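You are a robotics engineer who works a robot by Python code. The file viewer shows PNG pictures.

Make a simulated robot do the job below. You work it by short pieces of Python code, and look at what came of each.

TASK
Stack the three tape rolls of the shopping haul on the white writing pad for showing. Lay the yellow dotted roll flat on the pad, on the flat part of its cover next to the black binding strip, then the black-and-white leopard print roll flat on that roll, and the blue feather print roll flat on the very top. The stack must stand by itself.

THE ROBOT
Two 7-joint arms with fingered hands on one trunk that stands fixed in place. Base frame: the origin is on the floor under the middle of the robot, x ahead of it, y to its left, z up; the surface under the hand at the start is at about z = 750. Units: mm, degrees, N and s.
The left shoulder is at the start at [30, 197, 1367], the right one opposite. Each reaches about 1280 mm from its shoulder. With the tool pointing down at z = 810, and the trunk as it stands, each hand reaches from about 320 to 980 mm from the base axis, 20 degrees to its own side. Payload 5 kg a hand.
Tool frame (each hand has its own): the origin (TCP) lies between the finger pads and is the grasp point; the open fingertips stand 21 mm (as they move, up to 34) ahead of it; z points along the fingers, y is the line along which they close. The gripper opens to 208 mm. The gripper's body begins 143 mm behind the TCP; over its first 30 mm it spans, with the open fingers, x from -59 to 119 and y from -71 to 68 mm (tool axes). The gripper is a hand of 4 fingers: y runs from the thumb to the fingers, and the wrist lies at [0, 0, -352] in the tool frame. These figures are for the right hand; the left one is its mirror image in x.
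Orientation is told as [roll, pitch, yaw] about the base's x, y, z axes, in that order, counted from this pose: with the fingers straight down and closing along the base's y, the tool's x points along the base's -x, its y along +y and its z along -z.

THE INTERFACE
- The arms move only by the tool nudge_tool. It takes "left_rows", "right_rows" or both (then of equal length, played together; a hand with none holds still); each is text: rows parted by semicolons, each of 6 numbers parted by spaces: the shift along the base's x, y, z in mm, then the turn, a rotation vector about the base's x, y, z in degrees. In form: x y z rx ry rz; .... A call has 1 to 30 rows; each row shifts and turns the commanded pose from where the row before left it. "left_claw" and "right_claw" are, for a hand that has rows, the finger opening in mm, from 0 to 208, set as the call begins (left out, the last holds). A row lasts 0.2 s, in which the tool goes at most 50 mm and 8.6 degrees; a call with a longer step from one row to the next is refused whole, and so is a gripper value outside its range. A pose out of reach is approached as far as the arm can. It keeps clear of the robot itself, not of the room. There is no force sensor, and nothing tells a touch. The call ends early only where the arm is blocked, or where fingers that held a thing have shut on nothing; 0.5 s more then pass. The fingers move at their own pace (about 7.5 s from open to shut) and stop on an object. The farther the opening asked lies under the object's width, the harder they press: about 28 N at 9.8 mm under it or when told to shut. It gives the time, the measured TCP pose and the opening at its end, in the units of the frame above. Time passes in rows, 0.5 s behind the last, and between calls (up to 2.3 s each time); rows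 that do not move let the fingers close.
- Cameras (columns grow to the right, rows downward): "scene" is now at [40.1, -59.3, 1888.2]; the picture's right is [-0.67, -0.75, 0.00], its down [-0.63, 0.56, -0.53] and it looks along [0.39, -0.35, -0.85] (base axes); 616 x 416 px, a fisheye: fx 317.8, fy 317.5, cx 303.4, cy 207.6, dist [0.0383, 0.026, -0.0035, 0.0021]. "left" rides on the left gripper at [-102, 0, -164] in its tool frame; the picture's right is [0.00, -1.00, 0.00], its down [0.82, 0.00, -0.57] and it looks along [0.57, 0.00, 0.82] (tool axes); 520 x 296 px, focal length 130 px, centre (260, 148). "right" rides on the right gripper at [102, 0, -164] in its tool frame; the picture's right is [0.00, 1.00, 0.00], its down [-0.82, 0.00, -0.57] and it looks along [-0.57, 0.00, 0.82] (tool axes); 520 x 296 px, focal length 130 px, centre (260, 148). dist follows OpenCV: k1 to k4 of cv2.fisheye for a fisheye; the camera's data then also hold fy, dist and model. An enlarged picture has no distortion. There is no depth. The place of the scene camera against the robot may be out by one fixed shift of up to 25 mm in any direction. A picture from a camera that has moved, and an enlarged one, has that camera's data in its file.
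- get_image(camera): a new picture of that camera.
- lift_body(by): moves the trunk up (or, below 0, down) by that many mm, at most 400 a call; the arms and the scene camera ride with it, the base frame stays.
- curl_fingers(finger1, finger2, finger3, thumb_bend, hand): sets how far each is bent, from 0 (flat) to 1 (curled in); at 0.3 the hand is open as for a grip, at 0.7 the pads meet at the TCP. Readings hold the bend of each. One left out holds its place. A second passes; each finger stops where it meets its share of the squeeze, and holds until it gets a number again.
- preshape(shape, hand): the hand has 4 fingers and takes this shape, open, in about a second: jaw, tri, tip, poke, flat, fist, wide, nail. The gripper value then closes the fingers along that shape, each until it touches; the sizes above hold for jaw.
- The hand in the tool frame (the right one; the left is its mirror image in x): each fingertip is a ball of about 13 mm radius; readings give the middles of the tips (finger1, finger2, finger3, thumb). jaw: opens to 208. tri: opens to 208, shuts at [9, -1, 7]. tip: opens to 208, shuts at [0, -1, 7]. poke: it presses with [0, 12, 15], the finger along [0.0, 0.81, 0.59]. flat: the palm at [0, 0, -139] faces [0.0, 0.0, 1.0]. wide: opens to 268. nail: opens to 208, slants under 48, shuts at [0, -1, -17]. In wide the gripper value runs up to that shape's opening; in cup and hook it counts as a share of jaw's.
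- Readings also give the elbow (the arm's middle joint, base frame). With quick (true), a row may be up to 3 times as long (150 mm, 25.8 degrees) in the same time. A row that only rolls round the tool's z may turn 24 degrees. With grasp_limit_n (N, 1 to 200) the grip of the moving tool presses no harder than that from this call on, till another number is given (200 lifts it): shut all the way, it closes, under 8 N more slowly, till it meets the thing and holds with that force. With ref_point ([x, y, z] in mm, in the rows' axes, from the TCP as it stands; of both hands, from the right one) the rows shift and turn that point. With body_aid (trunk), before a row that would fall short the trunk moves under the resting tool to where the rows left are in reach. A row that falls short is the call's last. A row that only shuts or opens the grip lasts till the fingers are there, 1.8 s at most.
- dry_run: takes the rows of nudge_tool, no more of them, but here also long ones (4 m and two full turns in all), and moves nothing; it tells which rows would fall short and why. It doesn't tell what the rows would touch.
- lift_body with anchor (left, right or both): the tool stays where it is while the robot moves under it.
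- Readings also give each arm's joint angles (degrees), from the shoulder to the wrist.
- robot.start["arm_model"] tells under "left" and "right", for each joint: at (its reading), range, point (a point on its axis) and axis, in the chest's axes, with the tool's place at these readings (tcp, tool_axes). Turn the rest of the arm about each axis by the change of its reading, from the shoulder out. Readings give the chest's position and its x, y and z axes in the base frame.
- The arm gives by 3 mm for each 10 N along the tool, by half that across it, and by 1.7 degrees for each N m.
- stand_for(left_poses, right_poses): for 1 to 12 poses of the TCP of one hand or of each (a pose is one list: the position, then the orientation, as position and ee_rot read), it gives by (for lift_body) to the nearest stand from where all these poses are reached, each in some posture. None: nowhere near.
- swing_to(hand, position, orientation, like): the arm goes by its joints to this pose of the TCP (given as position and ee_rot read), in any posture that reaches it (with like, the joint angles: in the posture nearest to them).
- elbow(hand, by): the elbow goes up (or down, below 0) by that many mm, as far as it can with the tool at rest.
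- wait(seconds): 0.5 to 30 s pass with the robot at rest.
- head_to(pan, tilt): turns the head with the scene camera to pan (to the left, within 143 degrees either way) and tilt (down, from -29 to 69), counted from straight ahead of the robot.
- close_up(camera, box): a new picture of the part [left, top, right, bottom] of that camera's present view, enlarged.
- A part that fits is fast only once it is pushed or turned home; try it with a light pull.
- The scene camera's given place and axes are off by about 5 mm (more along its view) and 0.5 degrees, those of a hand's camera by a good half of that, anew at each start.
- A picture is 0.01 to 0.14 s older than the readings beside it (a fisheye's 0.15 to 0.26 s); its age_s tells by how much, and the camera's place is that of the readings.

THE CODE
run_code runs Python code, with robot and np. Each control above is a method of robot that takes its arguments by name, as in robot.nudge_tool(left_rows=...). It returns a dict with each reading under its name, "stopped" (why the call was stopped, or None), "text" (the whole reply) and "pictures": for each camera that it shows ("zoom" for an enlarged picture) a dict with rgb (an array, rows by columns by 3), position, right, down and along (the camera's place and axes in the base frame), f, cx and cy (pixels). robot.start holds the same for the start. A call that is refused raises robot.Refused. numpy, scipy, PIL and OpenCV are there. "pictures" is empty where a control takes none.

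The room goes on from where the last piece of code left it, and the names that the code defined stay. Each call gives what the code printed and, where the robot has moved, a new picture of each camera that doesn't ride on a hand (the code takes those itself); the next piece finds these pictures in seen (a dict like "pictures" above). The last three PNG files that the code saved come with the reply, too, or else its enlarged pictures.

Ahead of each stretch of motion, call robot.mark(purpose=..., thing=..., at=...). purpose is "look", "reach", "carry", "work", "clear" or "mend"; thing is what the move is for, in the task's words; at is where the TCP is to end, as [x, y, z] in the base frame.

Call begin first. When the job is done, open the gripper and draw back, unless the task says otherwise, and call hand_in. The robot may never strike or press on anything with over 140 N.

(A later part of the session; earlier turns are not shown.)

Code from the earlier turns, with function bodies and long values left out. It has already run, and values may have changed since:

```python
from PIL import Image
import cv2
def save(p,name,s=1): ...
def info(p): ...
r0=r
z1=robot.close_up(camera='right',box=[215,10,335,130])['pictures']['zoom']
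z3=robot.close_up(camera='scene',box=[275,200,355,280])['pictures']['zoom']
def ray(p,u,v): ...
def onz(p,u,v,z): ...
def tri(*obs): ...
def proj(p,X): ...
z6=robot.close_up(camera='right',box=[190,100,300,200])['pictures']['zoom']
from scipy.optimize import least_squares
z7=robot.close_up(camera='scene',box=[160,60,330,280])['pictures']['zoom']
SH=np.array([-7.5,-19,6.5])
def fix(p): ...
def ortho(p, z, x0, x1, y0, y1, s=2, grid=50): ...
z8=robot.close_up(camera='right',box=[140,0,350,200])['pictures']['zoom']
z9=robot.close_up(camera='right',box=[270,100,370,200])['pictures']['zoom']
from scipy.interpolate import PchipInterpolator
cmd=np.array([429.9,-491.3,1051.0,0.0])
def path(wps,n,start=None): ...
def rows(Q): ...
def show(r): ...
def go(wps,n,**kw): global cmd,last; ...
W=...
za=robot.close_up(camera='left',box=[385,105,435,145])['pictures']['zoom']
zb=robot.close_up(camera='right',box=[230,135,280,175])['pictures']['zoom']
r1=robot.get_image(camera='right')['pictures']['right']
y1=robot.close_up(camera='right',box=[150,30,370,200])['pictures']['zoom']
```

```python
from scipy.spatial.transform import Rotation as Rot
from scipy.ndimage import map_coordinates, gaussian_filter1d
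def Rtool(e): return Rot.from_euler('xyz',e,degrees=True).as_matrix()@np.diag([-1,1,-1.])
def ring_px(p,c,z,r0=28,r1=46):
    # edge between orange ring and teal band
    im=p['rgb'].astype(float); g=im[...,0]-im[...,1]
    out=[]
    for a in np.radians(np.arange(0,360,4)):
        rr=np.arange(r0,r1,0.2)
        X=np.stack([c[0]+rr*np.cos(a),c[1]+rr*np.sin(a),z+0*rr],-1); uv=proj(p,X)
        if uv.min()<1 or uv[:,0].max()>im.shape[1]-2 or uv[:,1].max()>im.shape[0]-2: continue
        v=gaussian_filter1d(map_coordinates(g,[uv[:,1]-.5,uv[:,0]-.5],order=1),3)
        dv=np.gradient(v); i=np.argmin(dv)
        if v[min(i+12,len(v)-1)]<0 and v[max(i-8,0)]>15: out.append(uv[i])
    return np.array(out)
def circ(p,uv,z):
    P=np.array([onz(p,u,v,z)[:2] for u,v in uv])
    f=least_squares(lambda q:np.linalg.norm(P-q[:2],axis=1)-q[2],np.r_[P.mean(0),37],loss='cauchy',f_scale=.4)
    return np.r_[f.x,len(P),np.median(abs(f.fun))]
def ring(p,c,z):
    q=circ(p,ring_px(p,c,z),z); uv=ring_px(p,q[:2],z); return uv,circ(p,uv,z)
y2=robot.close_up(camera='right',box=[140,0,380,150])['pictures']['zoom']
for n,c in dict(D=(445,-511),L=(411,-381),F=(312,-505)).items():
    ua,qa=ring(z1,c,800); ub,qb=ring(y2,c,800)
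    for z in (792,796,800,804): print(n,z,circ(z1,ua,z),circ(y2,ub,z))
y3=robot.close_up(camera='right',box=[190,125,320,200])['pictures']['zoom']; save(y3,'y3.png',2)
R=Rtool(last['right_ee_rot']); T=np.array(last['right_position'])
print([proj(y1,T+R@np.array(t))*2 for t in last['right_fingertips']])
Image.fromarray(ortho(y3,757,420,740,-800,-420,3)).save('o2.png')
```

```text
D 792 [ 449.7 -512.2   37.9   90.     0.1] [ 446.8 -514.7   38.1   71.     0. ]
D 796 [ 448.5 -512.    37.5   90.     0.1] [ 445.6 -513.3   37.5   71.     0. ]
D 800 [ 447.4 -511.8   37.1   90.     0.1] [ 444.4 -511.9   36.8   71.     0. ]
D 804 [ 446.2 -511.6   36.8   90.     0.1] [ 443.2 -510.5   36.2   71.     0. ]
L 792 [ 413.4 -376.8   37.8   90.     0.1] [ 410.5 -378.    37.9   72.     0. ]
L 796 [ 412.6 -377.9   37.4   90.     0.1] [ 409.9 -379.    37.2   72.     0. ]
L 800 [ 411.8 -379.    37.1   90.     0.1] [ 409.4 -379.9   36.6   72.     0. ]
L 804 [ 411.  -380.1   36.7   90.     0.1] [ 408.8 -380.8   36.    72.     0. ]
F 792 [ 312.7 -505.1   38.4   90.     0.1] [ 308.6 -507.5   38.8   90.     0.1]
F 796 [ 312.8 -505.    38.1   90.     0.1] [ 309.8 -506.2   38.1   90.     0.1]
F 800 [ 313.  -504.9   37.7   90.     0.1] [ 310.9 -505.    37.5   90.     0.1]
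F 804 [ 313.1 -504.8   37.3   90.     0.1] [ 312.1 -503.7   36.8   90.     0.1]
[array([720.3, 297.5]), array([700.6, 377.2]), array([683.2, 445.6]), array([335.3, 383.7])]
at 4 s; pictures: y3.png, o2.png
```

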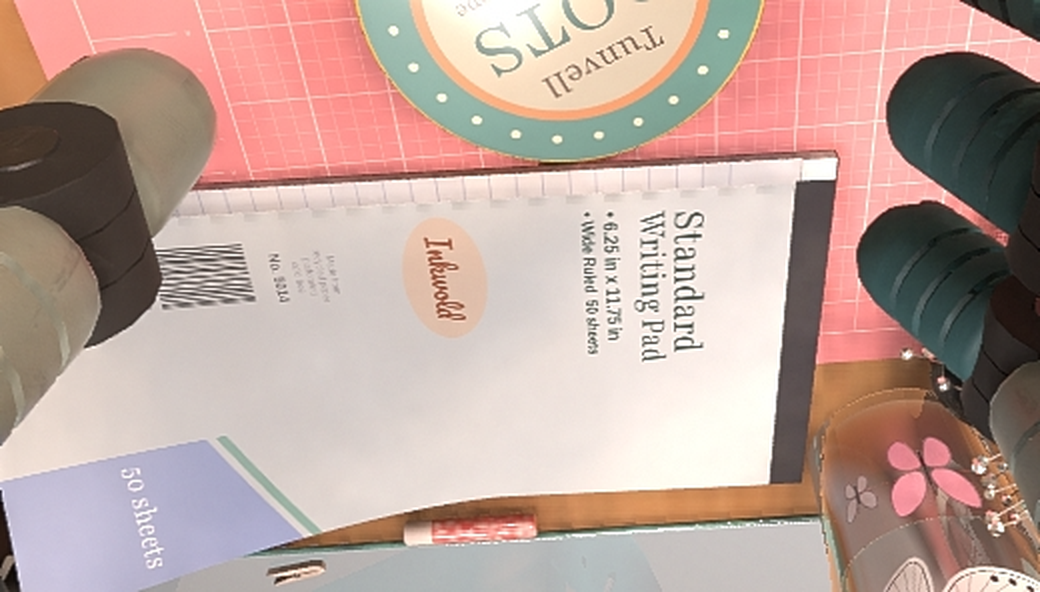

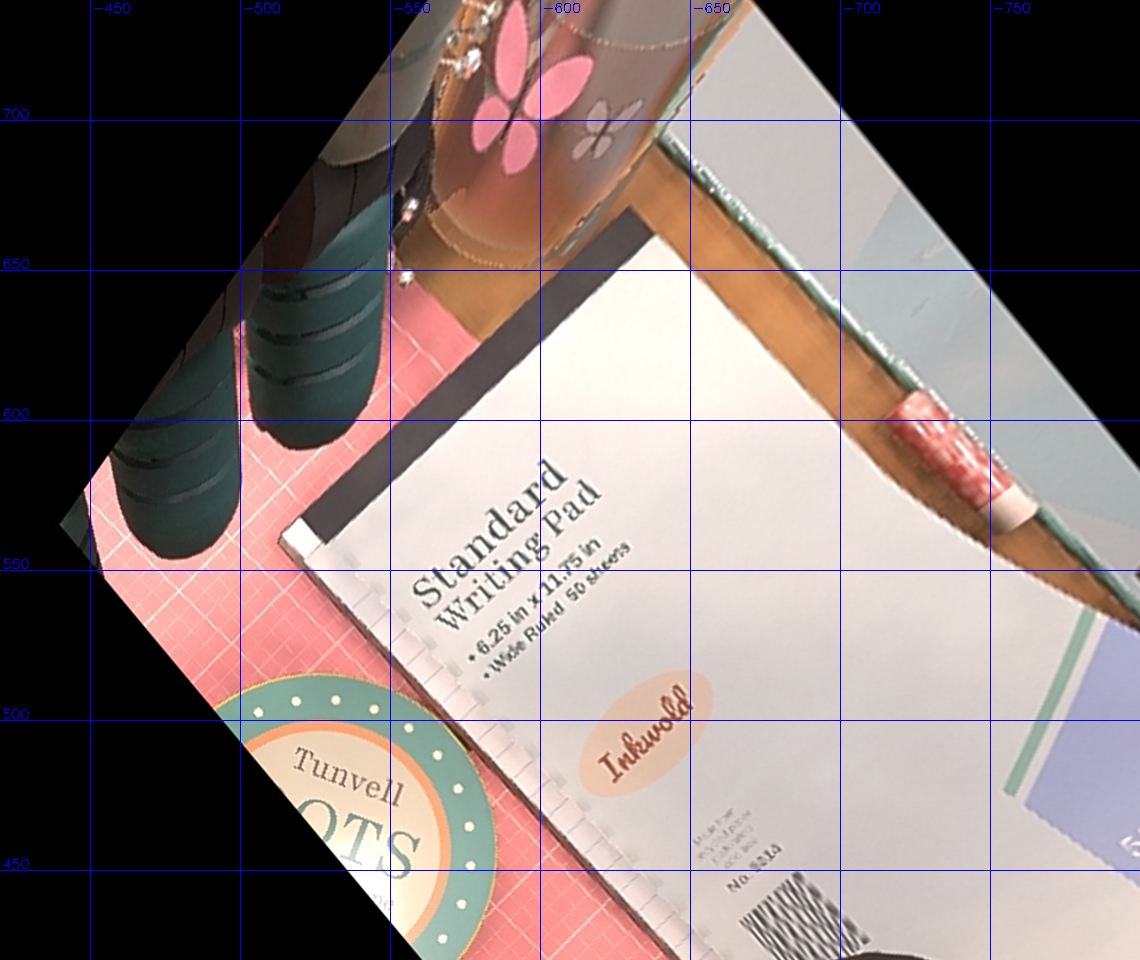

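```python
robot.mark(purpose='reach',thing='yellow dotted roll',at=[446,-512,783])
go([[446,-512,782,-50]],6)
last=robot.nudge_tool(right_rows='0 0 0 0 0 0',right_claw=80,grasp_limit_n=15); show(last)
y4=robot.close_up(camera='right',box=[170,70,350,210])['pictures']['zoom']; save(y4,'y4.png',2)
print(ring(y4,(445,-512),798)[1])
```

```text
t 5.6
stopped None
right_position [446.1, -510.4, 785.3]
right_ee_rot [0.2, 0.1, -49.6]
right_opening 131.9
right_bend [0.45, 0.45, 0.45, 0.44]
right_fingertips [[36.7, 78.8, 8.5], [0.5, 78.8, 8.0], [-37.5, 78.4, 7.1], [-0.2, -81.8, 5.8]]
right_joint angles [25.8, 48.2, -19.8, 115.7, -10.1, 5.1, -67.9]
right_elbow [372.6, -464.6, 1575.8]
chest position [4.9, -3.1, 1365.9]
t 7.3
stopped None
right_position [446.1, -510.8, 781.8]
right_ee_rot [0.3, 0.0, -49.6]
right_opening 88.1
right_bend [0.56, 0.52, 0.56, 0.52]
right_fingertips [[36.4, 50.5, 8.2], [0.0, 61.3, 9.6], [-37.0, 48.1, 7.8], [0.1, -64.3, 5.7]]
right_joint angles [26.0, 48.2, -19.6, 115.7, -10.2, 5.0, -68.0]
right_elbow [368.7, -465.3, 1576.3]
chest position [4.7, -3.1, 1365.8]
[ 444.6 -514.5   37.2   90.     0. ]
at 7 s; pictures: scene, y4.png
```

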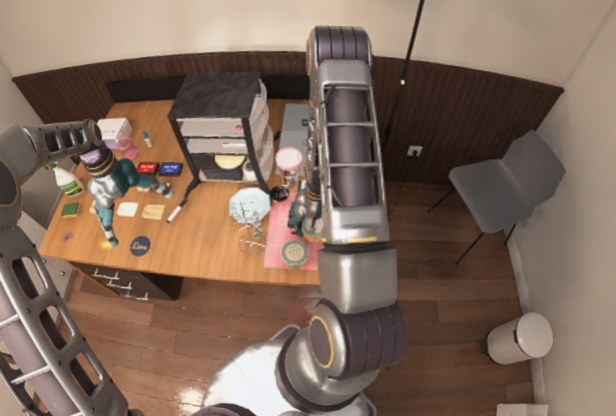

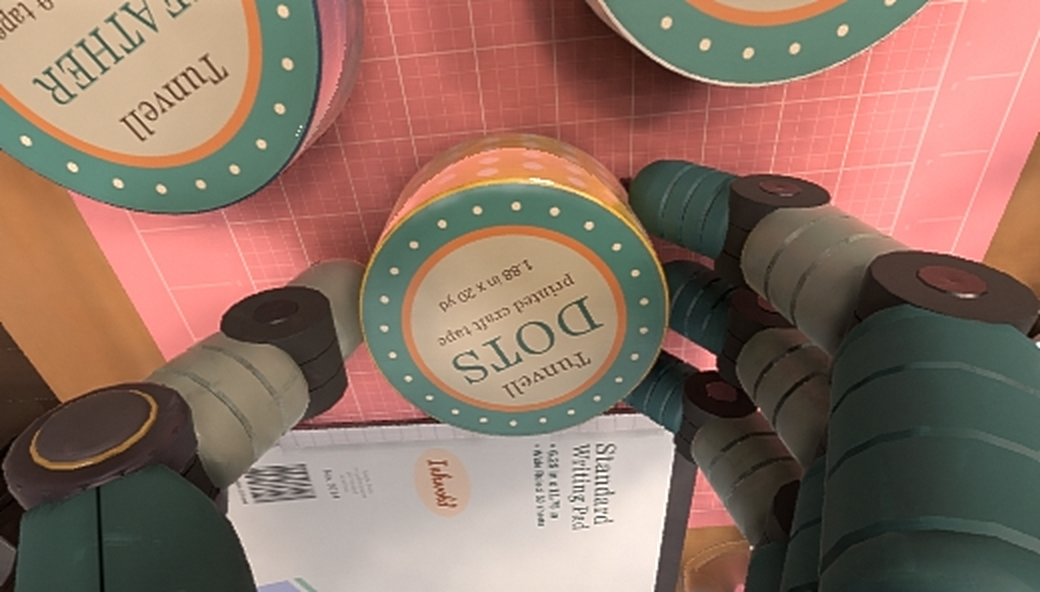

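```python
y5=robot.close_up(camera='right',box=[275,160,315,185])['pictures']['zoom']; save(y5,'y5.png',2); info(y5)
y6=robot.close_up(camera='right',box=[185,160,315,235])['pictures']['zoom']; save(y6,'y6.png',2)
def match(pa,pb,c,zs,h=25):
    for z in zs:
        a=ortho(pa,z,c[0]-h,c[0]+h,c[1]-h,c[1]+h,4,0); b=ortho(pb,z,c[0]-h-8,c[0]+h+8,c[1]-h-8,c[1]+h+8,4,0)
        m=cv2.matchTemplate(cv2.cvtColor(b,cv2.COLOR_RGB2GRAY),cv2.cvtColor(a,cv2.COLOR_RGB2GRAY),cv2.TM_CCOEFF_NORMED)
        i,j=np.unravel_index(m.argmax(),m.shape); print(z,'b-a',(32-i)/4,(32-j)/4,round(float(m.max()),2))
print('y3-y6');match(y3,y6,(555,-595),(750,754,758,762))
print('z6-y3');match(z6,y3,(555,-595),(750,754,758,762))
yl=robot.close_up(camera='left',box=[375,130,415,180])['pictures']['zoom']; save(yl,'yl.png',2)
```

```text
{'position': [378.6, -434.2, 947.6], 'right': [0.7666, 0.6421, 0.0064], 'down': [0.5244, -0.6316, 0.571], 'along': [0.3707, -0.4344, -0.821], 'f': 1535.6, 'cx': -154.4, 'cy': -142.1, 'age_s': 0.049} (296, 520, 3)
y3-y6
750 b-a 3.0 -3.0 0.82
754 b-a 2.0 -2.0 0.86
758 b-a 0.75 -1.0 0.88
762 b-a -0.25 0.0 0.9
z6-y3
750 b-a -2.25 -2.25 0.82
754 b-a -3.0 -1.0 0.82
758 b-a -3.5 0.5 0.82
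762 b-a -4.25 2.0 0.8
at 7 s; pictures: y5.png, y6.png, yl.png
```

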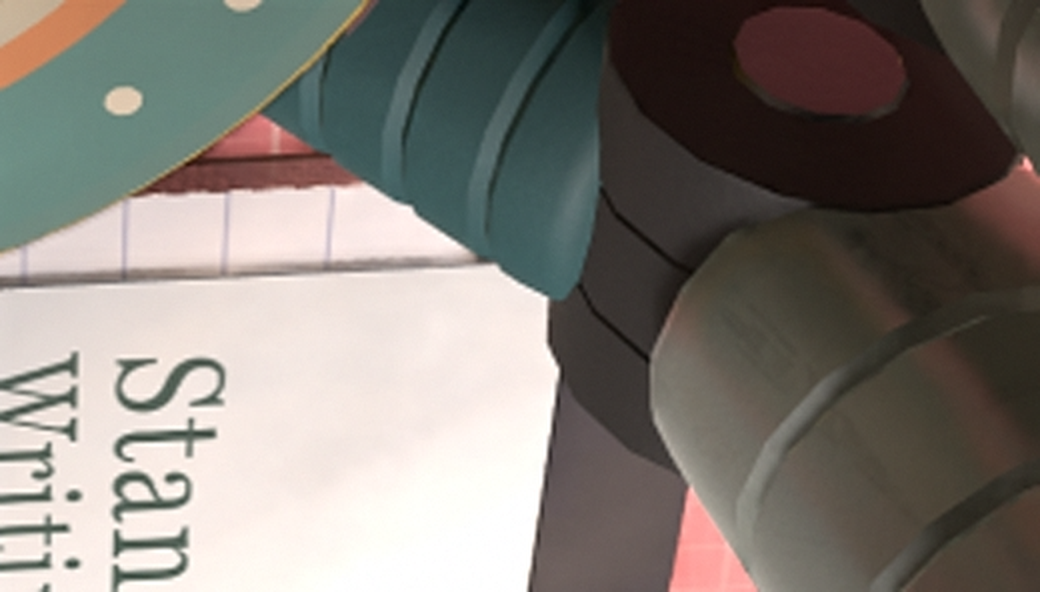

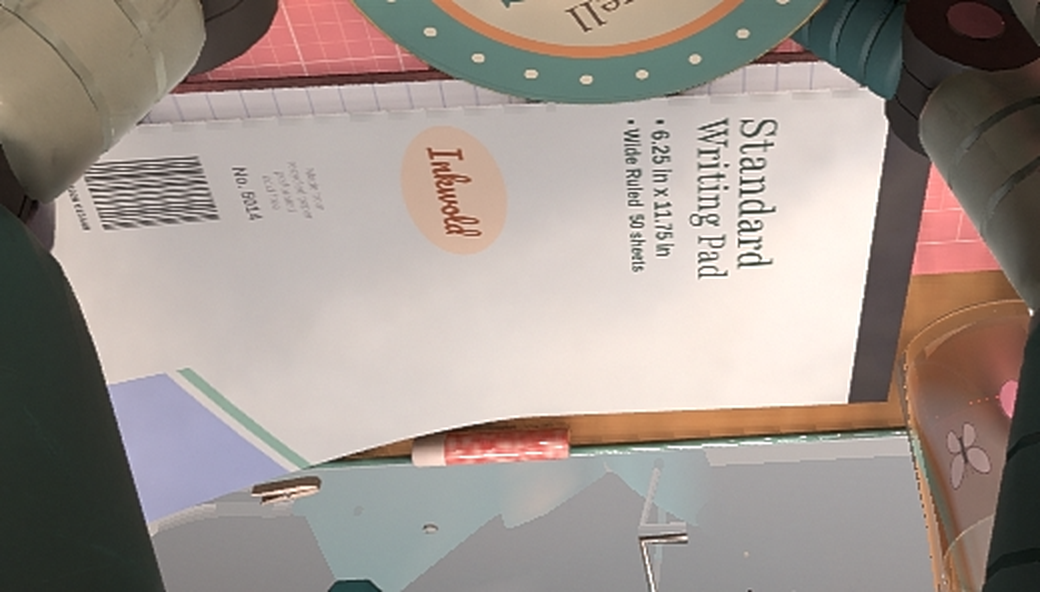

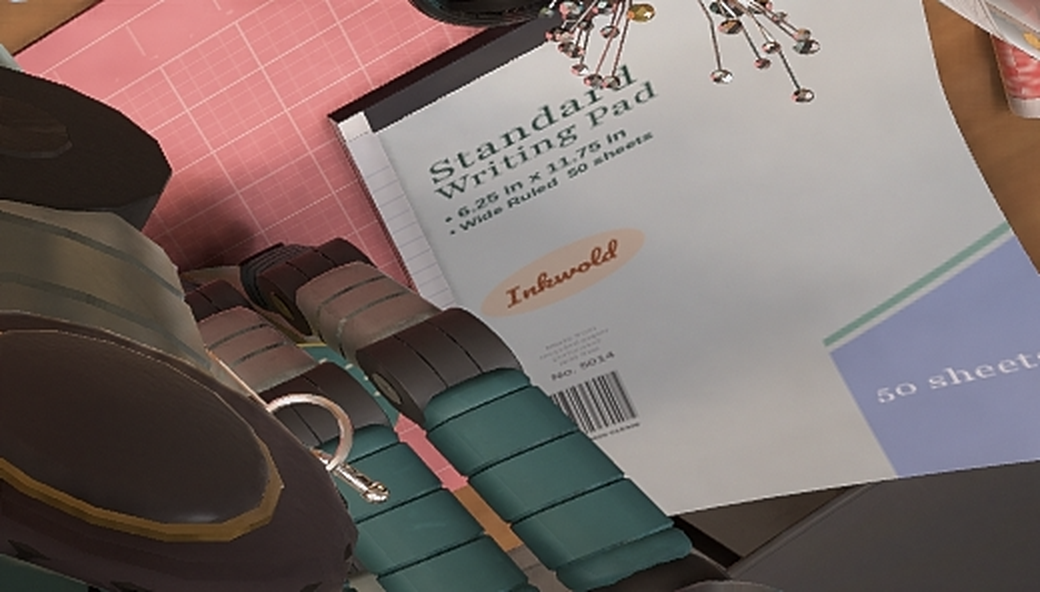

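```python
robot.mark(purpose='carry',thing='yellow dotted roll',at=[561,-622,787])
go([[448,-515,820,-46],[485,-560,842,-8],[540,-608,828,21],[560,-622,801,25]],16)
r2=robot.get_image(camera='right')['pictures']['right']; save(r2,'r.png',2)
y7=robot.close_up(camera='right',box=[170,70,350,210])['pictures']['zoom']; save(y7,'y7.png',2)
print(ring(y7,last['right_position'],last['right_position'][2]+16.2)[1])
yl=robot.close_up(camera='left',box=[370,115,460,185])['pictures']['zoom']; save(yl,'yl.png',2)
```

```text
Traceback (most recent call last):
  File "code11", line 2, in <module>
    go([[448,-515,820,-46],[485,-560,842,-8],[540,-608,828,21],[560,-622,801,25]],16)
    ~~^^^^^^^^^^^^^^^^^^^^^^^^^^^^^^^^^^^^^^^^^^^^^^^^^^^^^^^^^^^^^^^^^^^^^^^^^^^^^^^
  File "code6", line 15, in go
    Q=path(wps,n); last=robot.nudge_tool(right_rows=rows(Q),**kw); cmd=Q[-1].copy(); show(last); return last
                        ~~~~~~~~~~~~~~~~^^^^^^^^^^^^^^^^^^^^^^^^^
Refused: row 6 steps farther than a row can; nothing moved
at 7 s; pictures: scene
```

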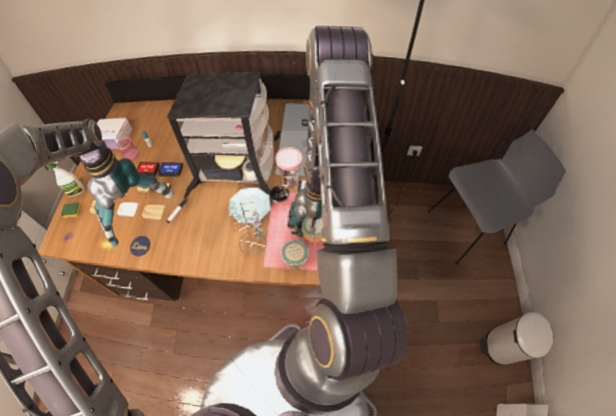

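```python
wp=[[448,-515,820,-42],[485,-560,842,-12],[540,-608,828,19],[560,-622,801,25]]
Q=path(wp,18); print(Q, abs(np.diff(Q[:,3])).max())
assert abs(np.diff(Q[:,3])).max()<8.5
go(wp,18)
r2=robot.get_image(camera='right')['pictures']['right']; save(r2,'r.png',2)
y7=robot.close_up(camera='right',box=[170,70,350,210])['pictures']['zoom']; save(y7,'y7.png',2)
print(ring(y7,last['right_position'],last['right_position'][2]+16.2)[1])
yl=robot.close_up(camera='left',box=[370,115,460,185])['pictures']['zoom']; save(yl,'yl.png',2)
```

```text
[[ 446.  -512.   782.   -50. ]
 [ 446.  -512.   787.4  -49.5]
 [ 446.2 -512.3  795.7  -48.4]
 [ 446.7 -513.   805.8  -46.5]
 [ 447.4 -514.2  815.8  -43.8]
 [ 449.2 -516.6  823.4  -39.9]
 [ 455.2 -524.5  830.6  -33.8]
 [ 465.3 -537.2  836.9  -25.9]
 [ 477.2 -551.5  841.1  -17.3]
 [ 488.5 -563.5  841.9   -9.7]
 [ 500.3 -574.9  840.6   -2. ]
 [ 512.7 -585.9  838.     5.5]
 [ 524.5 -595.7  834.5   12. ]
 [ 534.7 -603.9  830.5   16.9]
 [ 542.9 -610.1  826.1   20. ]
 [ 549.3 -614.9  819.1   22.2]
 [ 554.3 -618.3  811.4   23.7]
 [ 557.9 -620.7  805.    24.6]
 [ 560.  -622.   801.    25. ]] 8.528140564861495
Traceback (most recent call last):
  File "code12", line 3, in <module>
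    assert abs(np.diff(Q[:,3])).max()<8.5
           ^^^^^^^^^^^^^^^^^^^^^^^^^^^^^^
AssertionError
at 7 s; pictures: none, as the robot has not moved
```

```python
robot.mark(purpose='carry',thing='yellow dotted roll',at=[560,-622,787])
go(wp,20)
r2=robot.get_image(camera='right')['pictures']['right']; save(r2,'r.png',2)
y7=robot.close_up(camera='right',box=[170,70,350,210])['pictures']['zoom']; save(y7,'y7.png',2)
print(ring(y7,last['right_position'],last['right_position'][2]+16.2)[1])
yl=robot.close_up(camera='left',box=[370,115,460,185])['pictures']['zoom']; save(yl,'yl.png',2)
```

```text
t 12.0
stopped None
right_position [558.5, -619.5, 804.2]
right_ee_rot [0.0, 0.1, 25.0]
right_opening 88.1
right_bend [0.56, 0.52, 0.57, 0.52]
right_fingertips [[37.0, 49.3, 8.0], [0.0, 61.3, 9.6], [-36.9, 47.6, 7.7], [-0.1, -63.0, 4.7]]
right_joint angles [43.1, 50.4, 2.1, 91.8, -36.2, 28.6, -126.3]
right_elbow [320.3, -544.8, 1530.0]
chest position [6.1, -3.2, 1366.0]
[ 558.3 -622.2   36.3   87.     0.1]
at 12 s; pictures: scene, r.png, y7.png, yl.png
```

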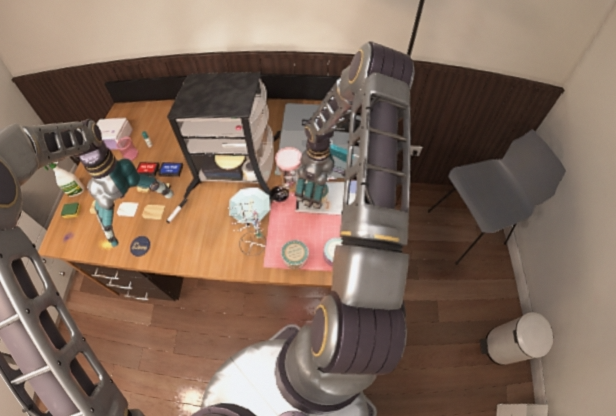

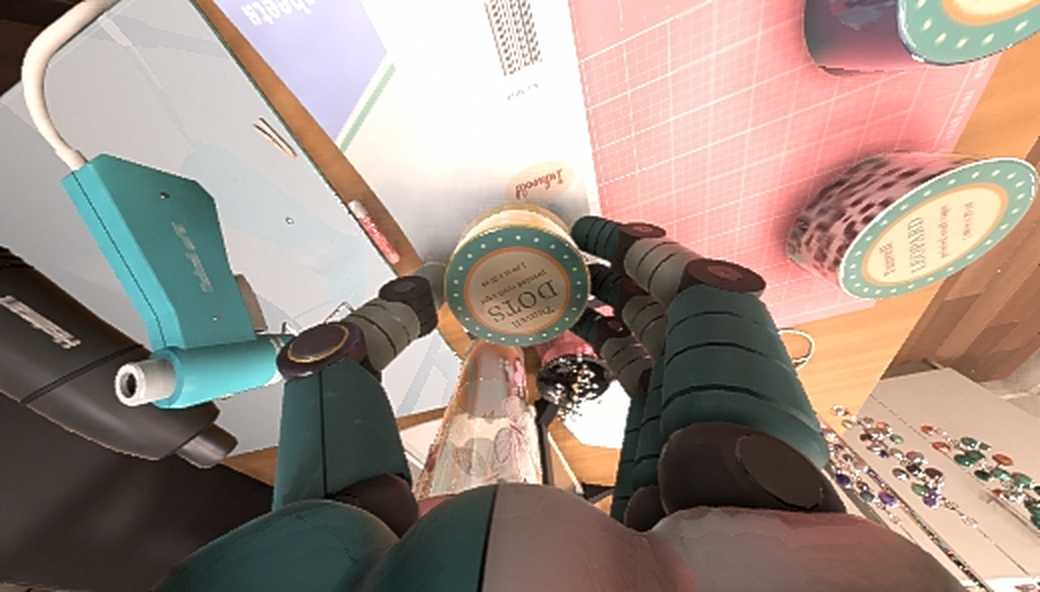

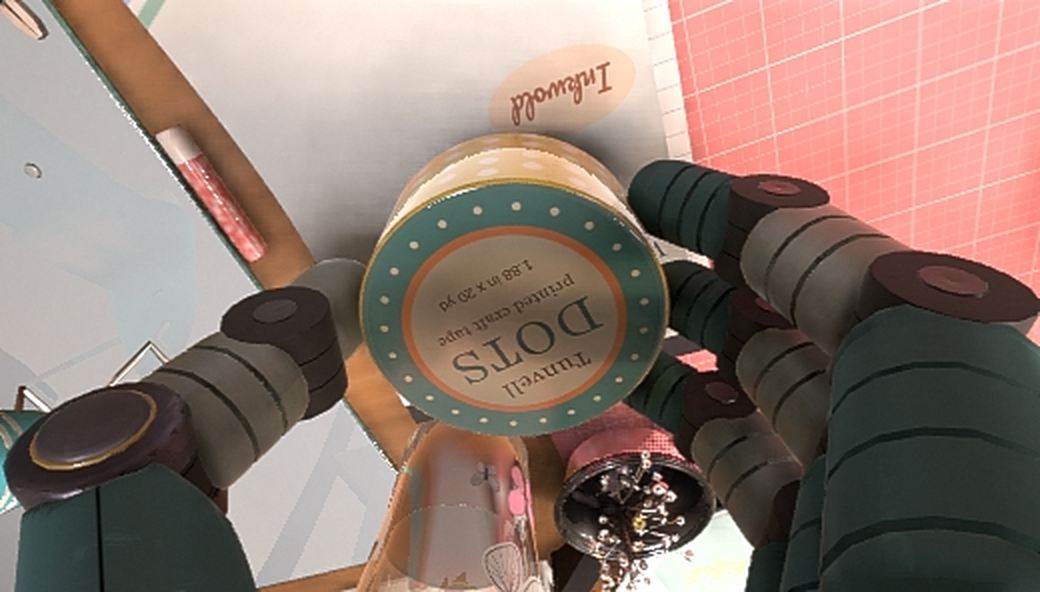

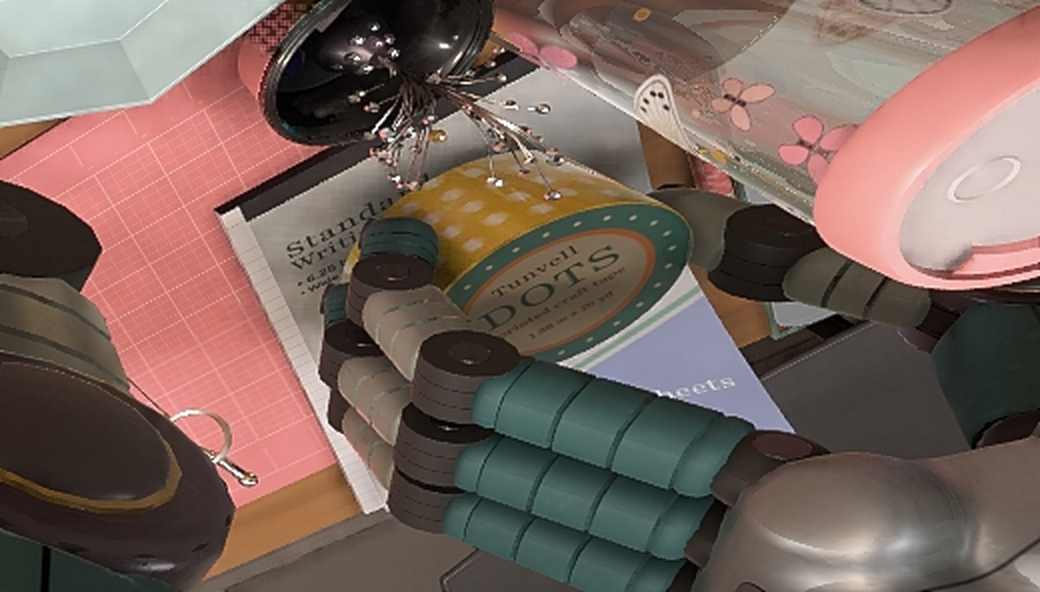

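```python
print(y7['position'],y4['position'])
print('inkwold',onz(y7,562/2,91/2,757),onz(y3,445/2,278/2,757))
go([[561,-622,786.5,25]],4)
y8=robot.close_up(camera='right',box=[170,70,350,210])['pictures']['zoom']; save(y8,'y8.png',2); print(y8['position'])
print(ring(y8,last['right_position'],803)[1])
yl2=robot.close_up(camera='left',box=[380,125,430,160])['pictures']['zoom']; save(yl2,'yl.png',2)
ys=robot.close_up(camera='scene',box=[270,150,350,230])['pictures']['zoom']; save(ys,'ys.png',1.5)
```

```text
[ 465.4 -662.7  966.9] [ 378.6 -434.2  947.6]
inkwold [ 496.9 -632.   757. ] [ 495.5 -634.5  757. ]
t 13.0
stopped None
right_position [559.9, -621.0, 789.4]
right_ee_rot [0.1, 0.1, 25.0]
right_opening 87.5
right_bend [0.56, 0.52, 0.56, 0.52]
right_fingertips [[37.0, 49.3, 8.0], [0.0, 61.3, 9.6], [-36.7, 48.2, 8.0], [-0.1, -63.0, 4.7]]
right_joint angles [43.4, 51.9, 2.1, 90.6, -36.3, 28.3, -126.5]
right_elbow [324.8, -546.0, 1521.1]
chest position [5.9, -3.1, 1366.0]
[ 465.9 -664.5  954.7]
[ 562.1 -621.7   37.7   87.     0.1]
at 13 s; pictures: scene, y8.png, yl.png, ys.png
```

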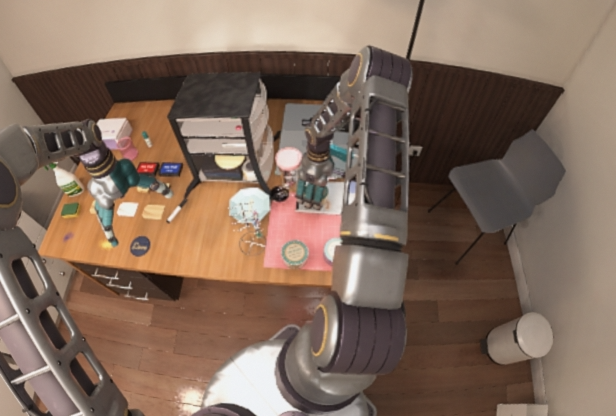

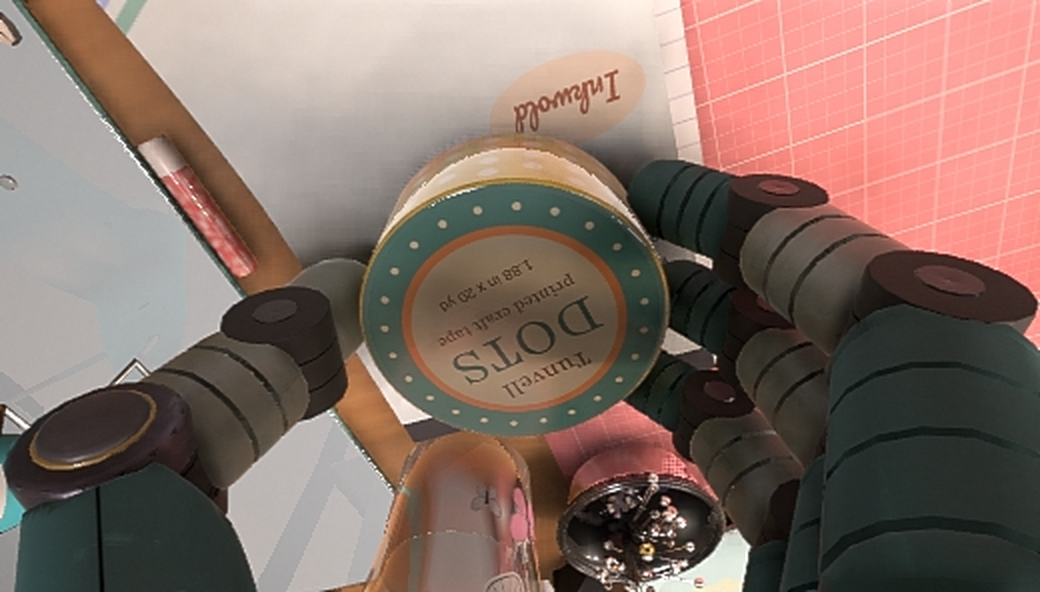

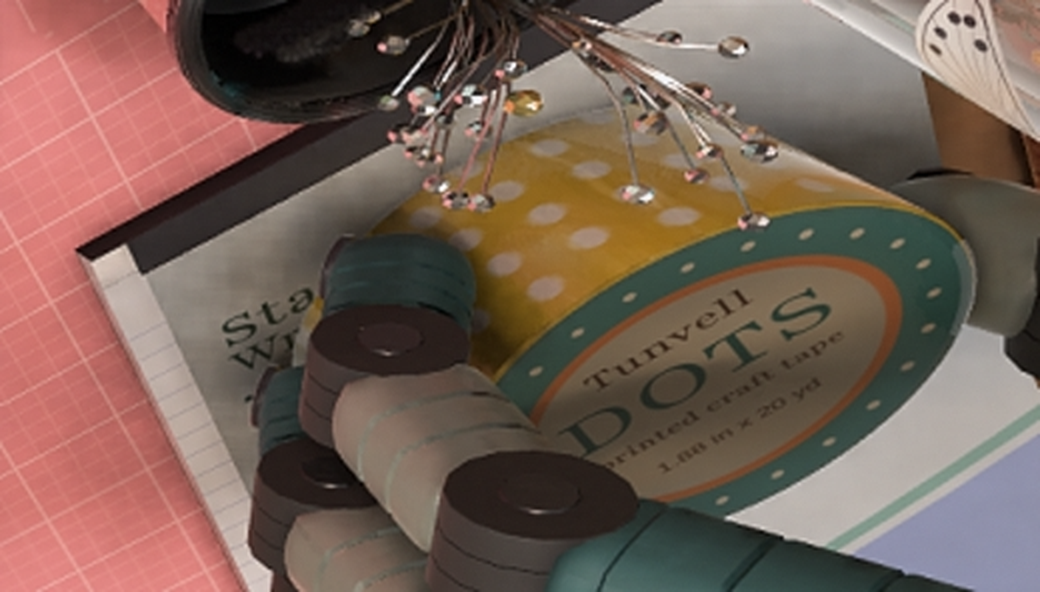

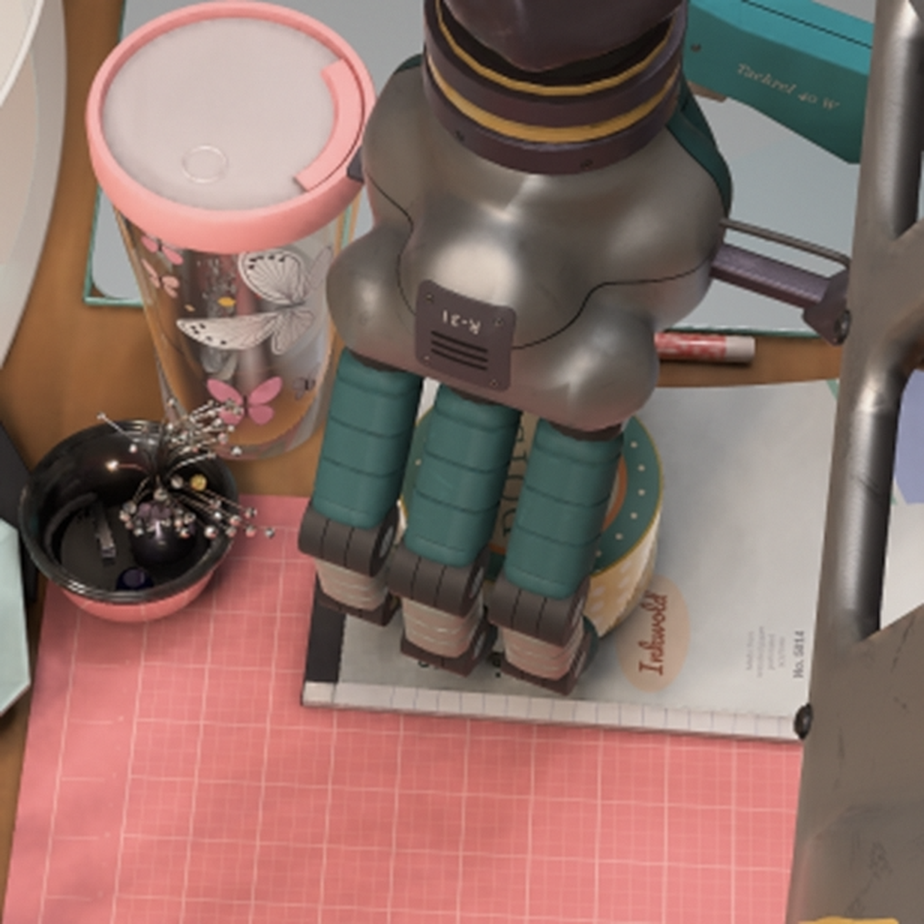

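```python
y9=robot.close_up(camera='right',box=[170,70,350,210]); print(y9['text']); y9=y9['pictures']['zoom']; info(y9); info(y8); info(y4)
def camtcp(p):
    Rc=np.array([p['right'],p['down'],p['along']]).T
    return np.array(p['position'])+Rc@off
Rc=np.array([r0['right'],r0['down'],r0['along']]).T; off=Rc.T@(np.array([429.9,-491.3,1051.0])-np.array(r0['position']))
print([camtcp(p) for p in (y1,y4,y6,y7,y8,y9)])
yl3=robot.close_up(camera='left',box=[380,125,430,160])['pictures']['zoom']; save(yl3,'yl.png',2); save(y9,'y9.png',2)
```

```text
2.11 times; it has an f, cx and cy of its own
{'position': [465.9, -664.5, 954.7], 'right': [-0.4184, 0.9083, 0.0028], 'down': [0.7465, 0.3422, 0.5707], 'along': [0.5173, 0.2409, -0.8212], 'f': 274.2, 'cx': 260.0, 'cy': 164.9, 'age_s': 0.053} (296, 520, 3)
{'position': [465.9, -664.5, 954.7], 'right': [-0.4184, 0.9083, 0.0028], 'down': [0.7465, 0.3422, 0.5707], 'along': [0.5173, 0.2409, -0.8212], 'f': 274.2, 'cx': 260.0, 'cy': 164.9, 'age_s': 0.053} (296, 520, 3)
{'position': [378.6, -434.2, 947.6], 'right': [0.7666, 0.6421, 0.0064], 'down': [0.5244, -0.6316, 0.571], 'along': [0.3707, -0.4344, -0.821], 'f': 274.2, 'cx': 260.0, 'cy': 164.9, 'age_s': 0.049} (296, 520, 3)
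[array([ 444. , -510.7,  864.4]), array([ 445.8, -511.7,  782.1]), array([ 445.8, -511.7,  782.1]), array([ 558. , -619.5,  801.2]), array([ 558.5, -620.5,  789.1]), array([ 558.5, -620.5,  789.1])]
at 13 s; pictures: yl.png, y9.png
```

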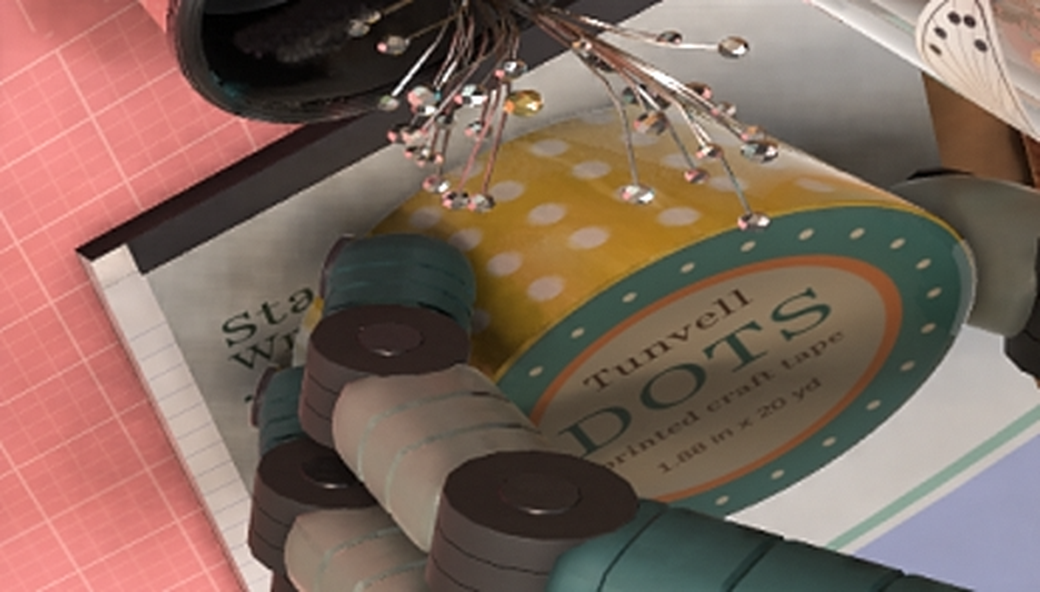

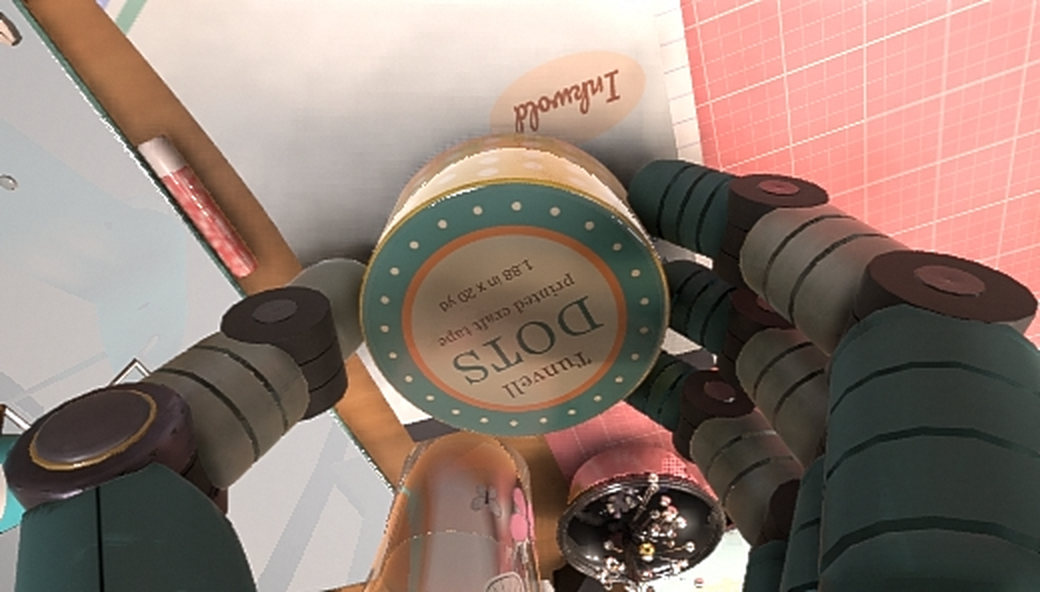

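```python
robot.mark(purpose='clear',thing='yellow dotted roll',at=[560,-621,850])
last=robot.nudge_tool(right_rows='0 0 0 0 0 0',right_claw=128); show(last)
a1=robot.close_up(camera='right',box=[170,70,350,210])['pictures']['zoom']; save(a1,'a1.png',2)
print('D',camtcp(a1),[ring(a1,(561,-623),z)[1] for z in (803,805,807)])
assert last['right_opening']>120
robot.mark(purpose='reach',thing='leopard print roll',at=[410,-379,782])
wp=[[560,-621,840,25],[545,-597,868,25],[485,-500,880,25],[425,-403,866,25],[410,-379,840,25]]
print(path(wp,15))
go(wp,15)
a2=robot.close_up(camera='right',box=[170,50,350,190])['pictures']['zoom']; save(a2,'a2.png',2)
print('L',camtcp(a2),[ring(a2,(410,-379),z)[1] for z in (796,798,800)])
ys=robot.close_up(camera='left',box=[370,115,460,185])['pictures']['zoom']; save(ys,'ys.png',2)
```

```text
t 14.4
stopped None
right_position [559.0, -621.5, 787.6]
right_ee_rot [0.0, 0.0, 25.0]
right_opening 126.9
right_bend [0.46, 0.45, 0.46, 0.46]
right_fingertips [[37.5, 76.4, 8.1], [0.1, 76.8, 9.0], [-37.0, 76.4, 8.1], [-0.6, -81.5, 6.1]]
right_joint angles [43.3, 52.0, 2.0, 90.6, -36.4, 28.1, -126.4]
right_elbow [324.6, -546.9, 1519.2]
chest position [6.0, -3.2, 1366.0]
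D [ 559.2 -620.7  788. ] [array([ 562.9, -621.8,   37.7,   88. ,    0.1]), array([ 561.6, -622.3,   37.2,   88. ,    0. ]), array([ 560.3, -622.9,   36.7,   88. ,    0.1])]
[[ 561.  -622.   786.5   25. ]
 [ 561.  -622.   797.3   25. ]
 [ 560.8 -621.8  814.    25. ]
 [ 560.3 -621.3  833.9   25. ]
 [ 555.2 -613.5  855.6   25. ]
 [ 541.9 -592.   869.4   25. ]
 [ 526.6 -567.4  874.6   25. ]
 [ 508.9 -538.8  878.2   25. ]
 [ 490.7 -509.3  879.9   25. ]
 [ 473.3 -481.1  879.5   25. ]
 [ 456.2 -453.4  876.9   25. ]
 [ 440.9 -428.6  872.7   25. ]
 [ 428.5 -408.6  867.8   25. ]
 [ 419.5 -394.1  860.    25. ]
 [ 413.4 -384.5  847.9   25. ]
 [ 410.  -379.   840.    25. ]]
t 18.6
stopped None
right_position [409.0, -377.9, 839.3]
right_ee_rot [0.0, 0.0, 25.0]
right_opening 126.9
right_bend [0.46, 0.45, 0.46, 0.46]
right_fingertips [[37.5, 76.4, 8.1], [0.1, 76.8, 9.0], [-37.0, 76.4, 8.1], [-0.1, -80.7, 5.7]]
right_joint angles [4.3, 45.8, -30.0, 132.7, -39.8, -4.4, -99.6]
right_elbow [395.8, -347.6, 1640.5]
chest position [4.4, -1.2, 1366.4]
L [ 410.4 -377.5  838.9] [array([ 415.6, -376.3,   37.5,   90. ,    0.1]), array([ 414.6, -376.7,   37.2,   90. ,    0. ]), array([ 413.7, -377.1,   36.8,   90. ,    0. ])]
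at 19 s; pictures: scene, a1.png, a2.png, ys.png
```

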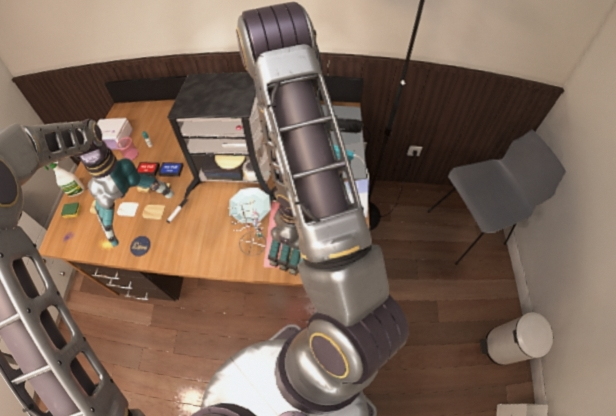

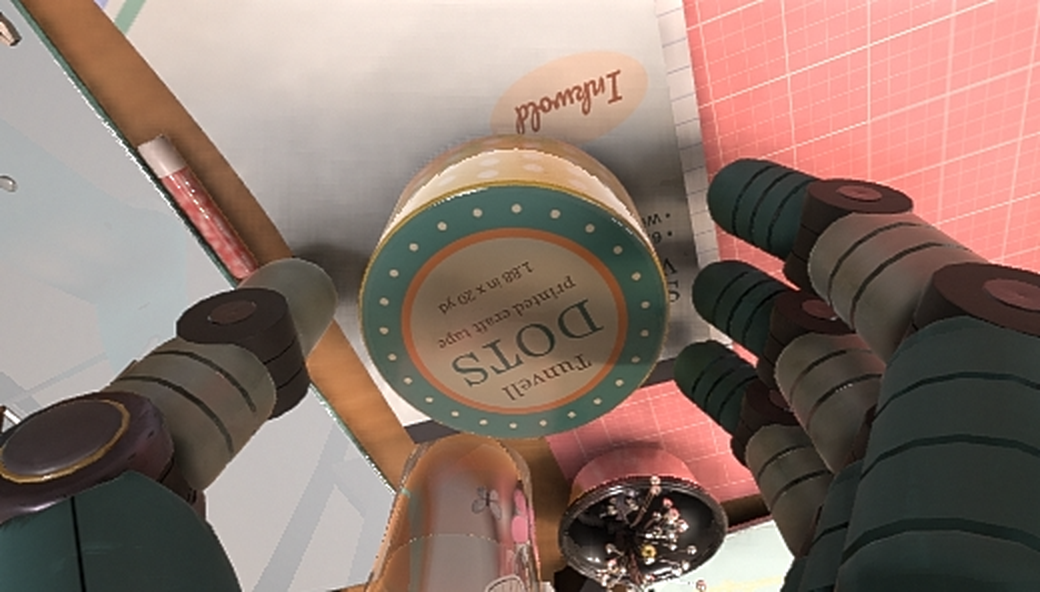

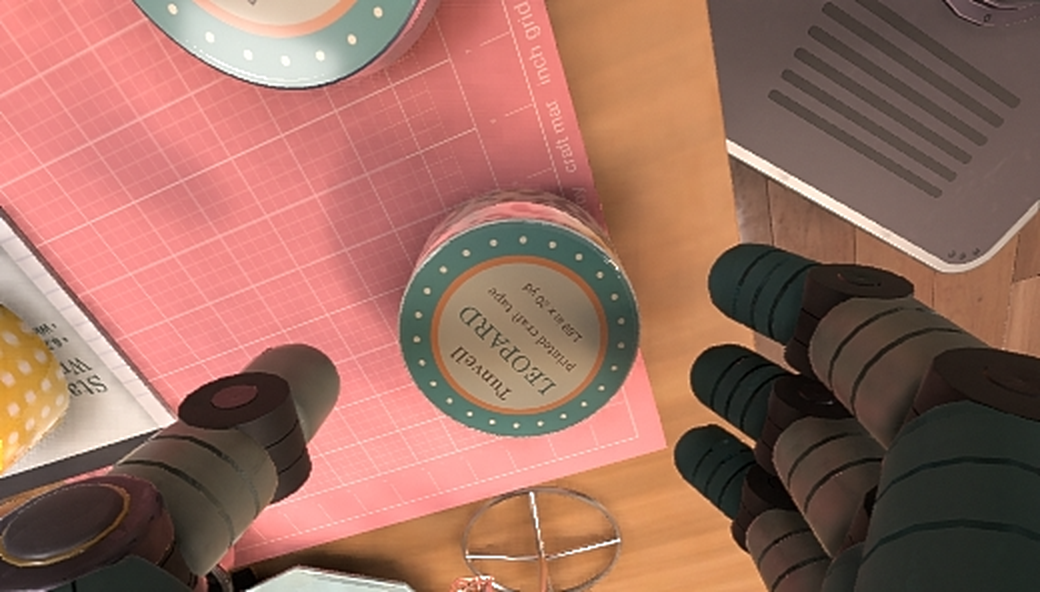

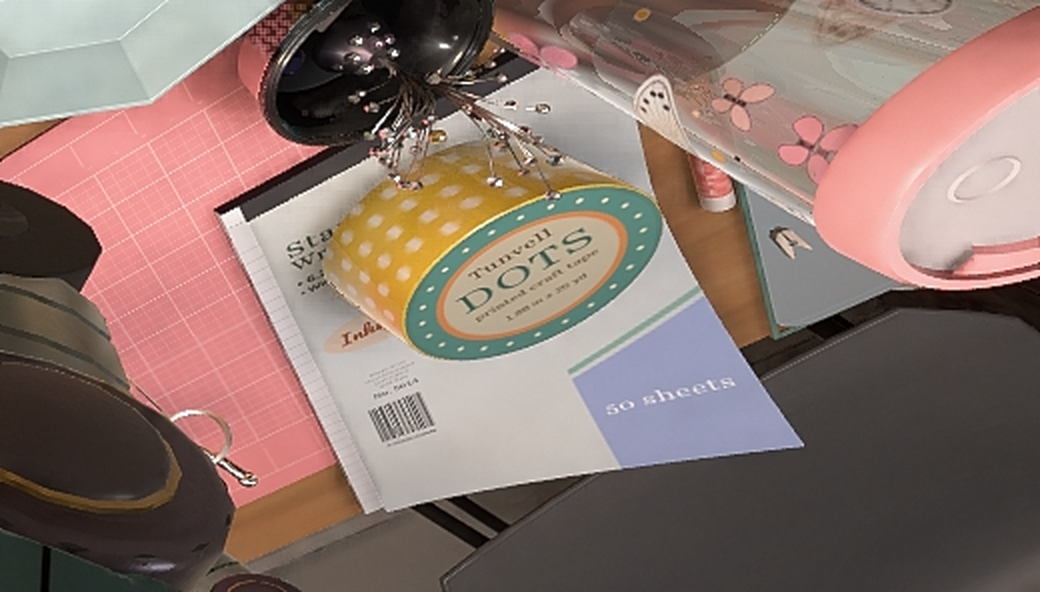

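```python
robot.mark(purpose='reach',thing='leopard print roll',at=[412,-378,782])
go([[412,-377.5,782,25]],5)
last=robot.nudge_tool(right_rows='0 0 0 0 0 0',right_claw=80,grasp_limit_n=15); show(last)
a3=robot.close_up(camera='right',box=[170,70,350,210])['pictures']['zoom']; save(a3,'a3.png',2)
print('L',camtcp(a3),[ring(a3,(412,-378),z)[1] for z in (796,798,800)])
print('D left cam',[ring(ys,(561,-622),z)[1] for z in (803,805,807)])
```

```text
t 20.1
stopped None
right_position [411.4, -375.3, 783.5]
right_ee_rot [0.0, 0.0, 25.0]
right_opening 126.9
right_bend [0.46, 0.45, 0.46, 0.46]
right_fingertips [[37.5, 76.4, 8.1], [0.1, 76.8, 9.0], [-37.0, 76.4, 8.1], [-0.1, -80.7, 5.7]]
right_joint angles [4.8, 54.4, -30.9, 129.1, -39.8, -9.7, -97.4]
right_elbow [434.5, -338.0, 1581.9]
chest position [6.7, -1.4, 1365.0]
t 21.8
stopped None
right_position [411.9, -375.3, 783.3]
right_ee_rot [0.0, 0.0, 25.0]
right_opening 87.8
right_bend [0.55, 0.51, 0.56, 0.52]
right_fingertips [[36.9, 51.8, 8.0], [0.0, 61.7, 9.0], [-37.6, 48.9, 8.2], [-0.1, -60.7, 6.7]]
right_joint angles [4.9, 54.4, -30.8, 129.0, -39.8, -9.6, -97.4]
right_elbow [435.3, -337.3, 1583.0]
chest position [6.7, -1.6, 1365.1]
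L [ 412.9 -376.   782.9] [array([ 415.4, -375.6,   37.9,   90. ,    0.1]), array([ 414.1, -376.2,   37.4,   90. ,    0. ]), array([ 412.8, -376.8,   36.9,   90. ,    0.1])]
D left cam [array([ 561.6, -630.5,   37.4,   90. ,    0.2]), array([ 563. , -627.5,   37.2,   90. ,    0.2]), array([ 564.4, -624.6,   37. ,   90. ,    0.2])]
at 22 s; pictures: scene, a3.png
```

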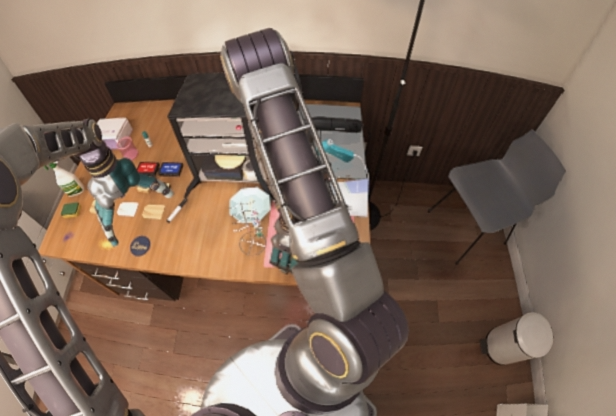

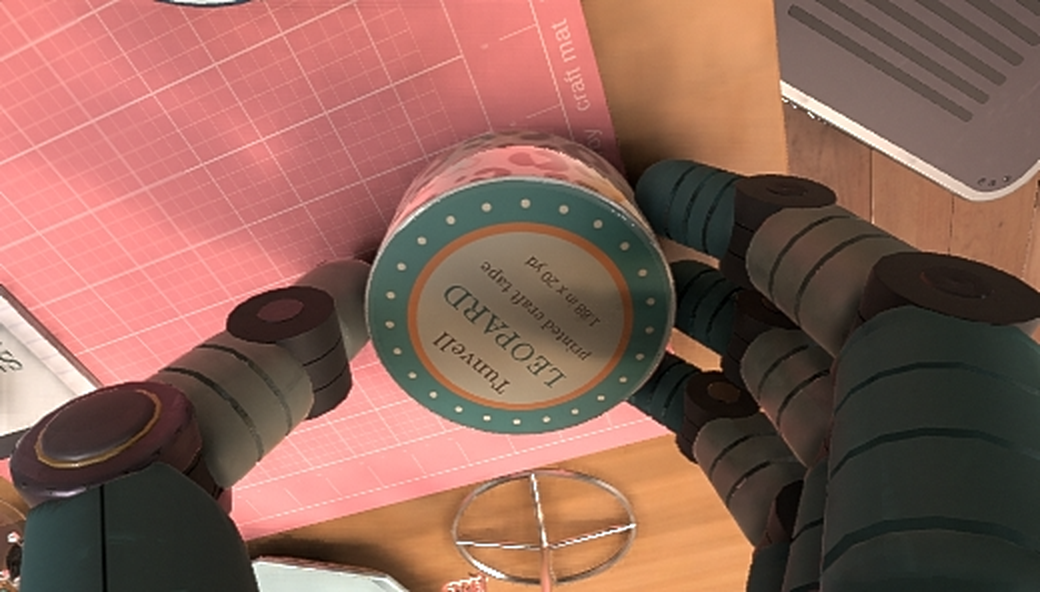

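```python
robot.mark(purpose='carry',thing='leopard print roll',at=[562,-623,838])
wp=[[415,-383,820,25],[470,-478,866,25],[540,-592,870,25],[562,-623.4,850,25]]
go(wp,15)
a4=robot.close_up(camera='right',box=[170,70,350,210])['pictures']['zoom']; save(a4,'a4.png',2)
T=camtcp(a4); print('L',T,ring(a4,T,T[2]+15.1)[1])
yl=robot.close_up(camera='left',box=[375,120,475,195])['pictures']['zoom']; save(yl,'yl.png',2)
ys=robot.close_up(camera='scene',box=[270,150,350,230])['pictures']['zoom']; save(ys,'ys.png',1.5)
```

```text
t 25.3
stopped None
right_position [562.0, -622.0, 851.5]
right_ee_rot [0.1, 0.0, 25.0]
right_opening 87.2
right_bend [0.55, 0.51, 0.56, 0.52]
right_fingertips [[37.2, 50.8, 8.4], [0.0, 61.7, 9.0], [-37.1, 50.0, 8.4], [-0.1, -60.7, 6.7]]
right_joint angles [43.9, 45.8, 4.8, 93.4, -36.2, 32.3, -126.5]
right_elbow [300.3, -540.2, 1564.5]
chest position [4.7, -3.6, 1364.9]
L [ 562.4 -622.   851.2] [ 559.8 -623.9   35.6   87.     0.2]
at 25 s; pictures: scene, a4.png, yl.png, ys.png
```

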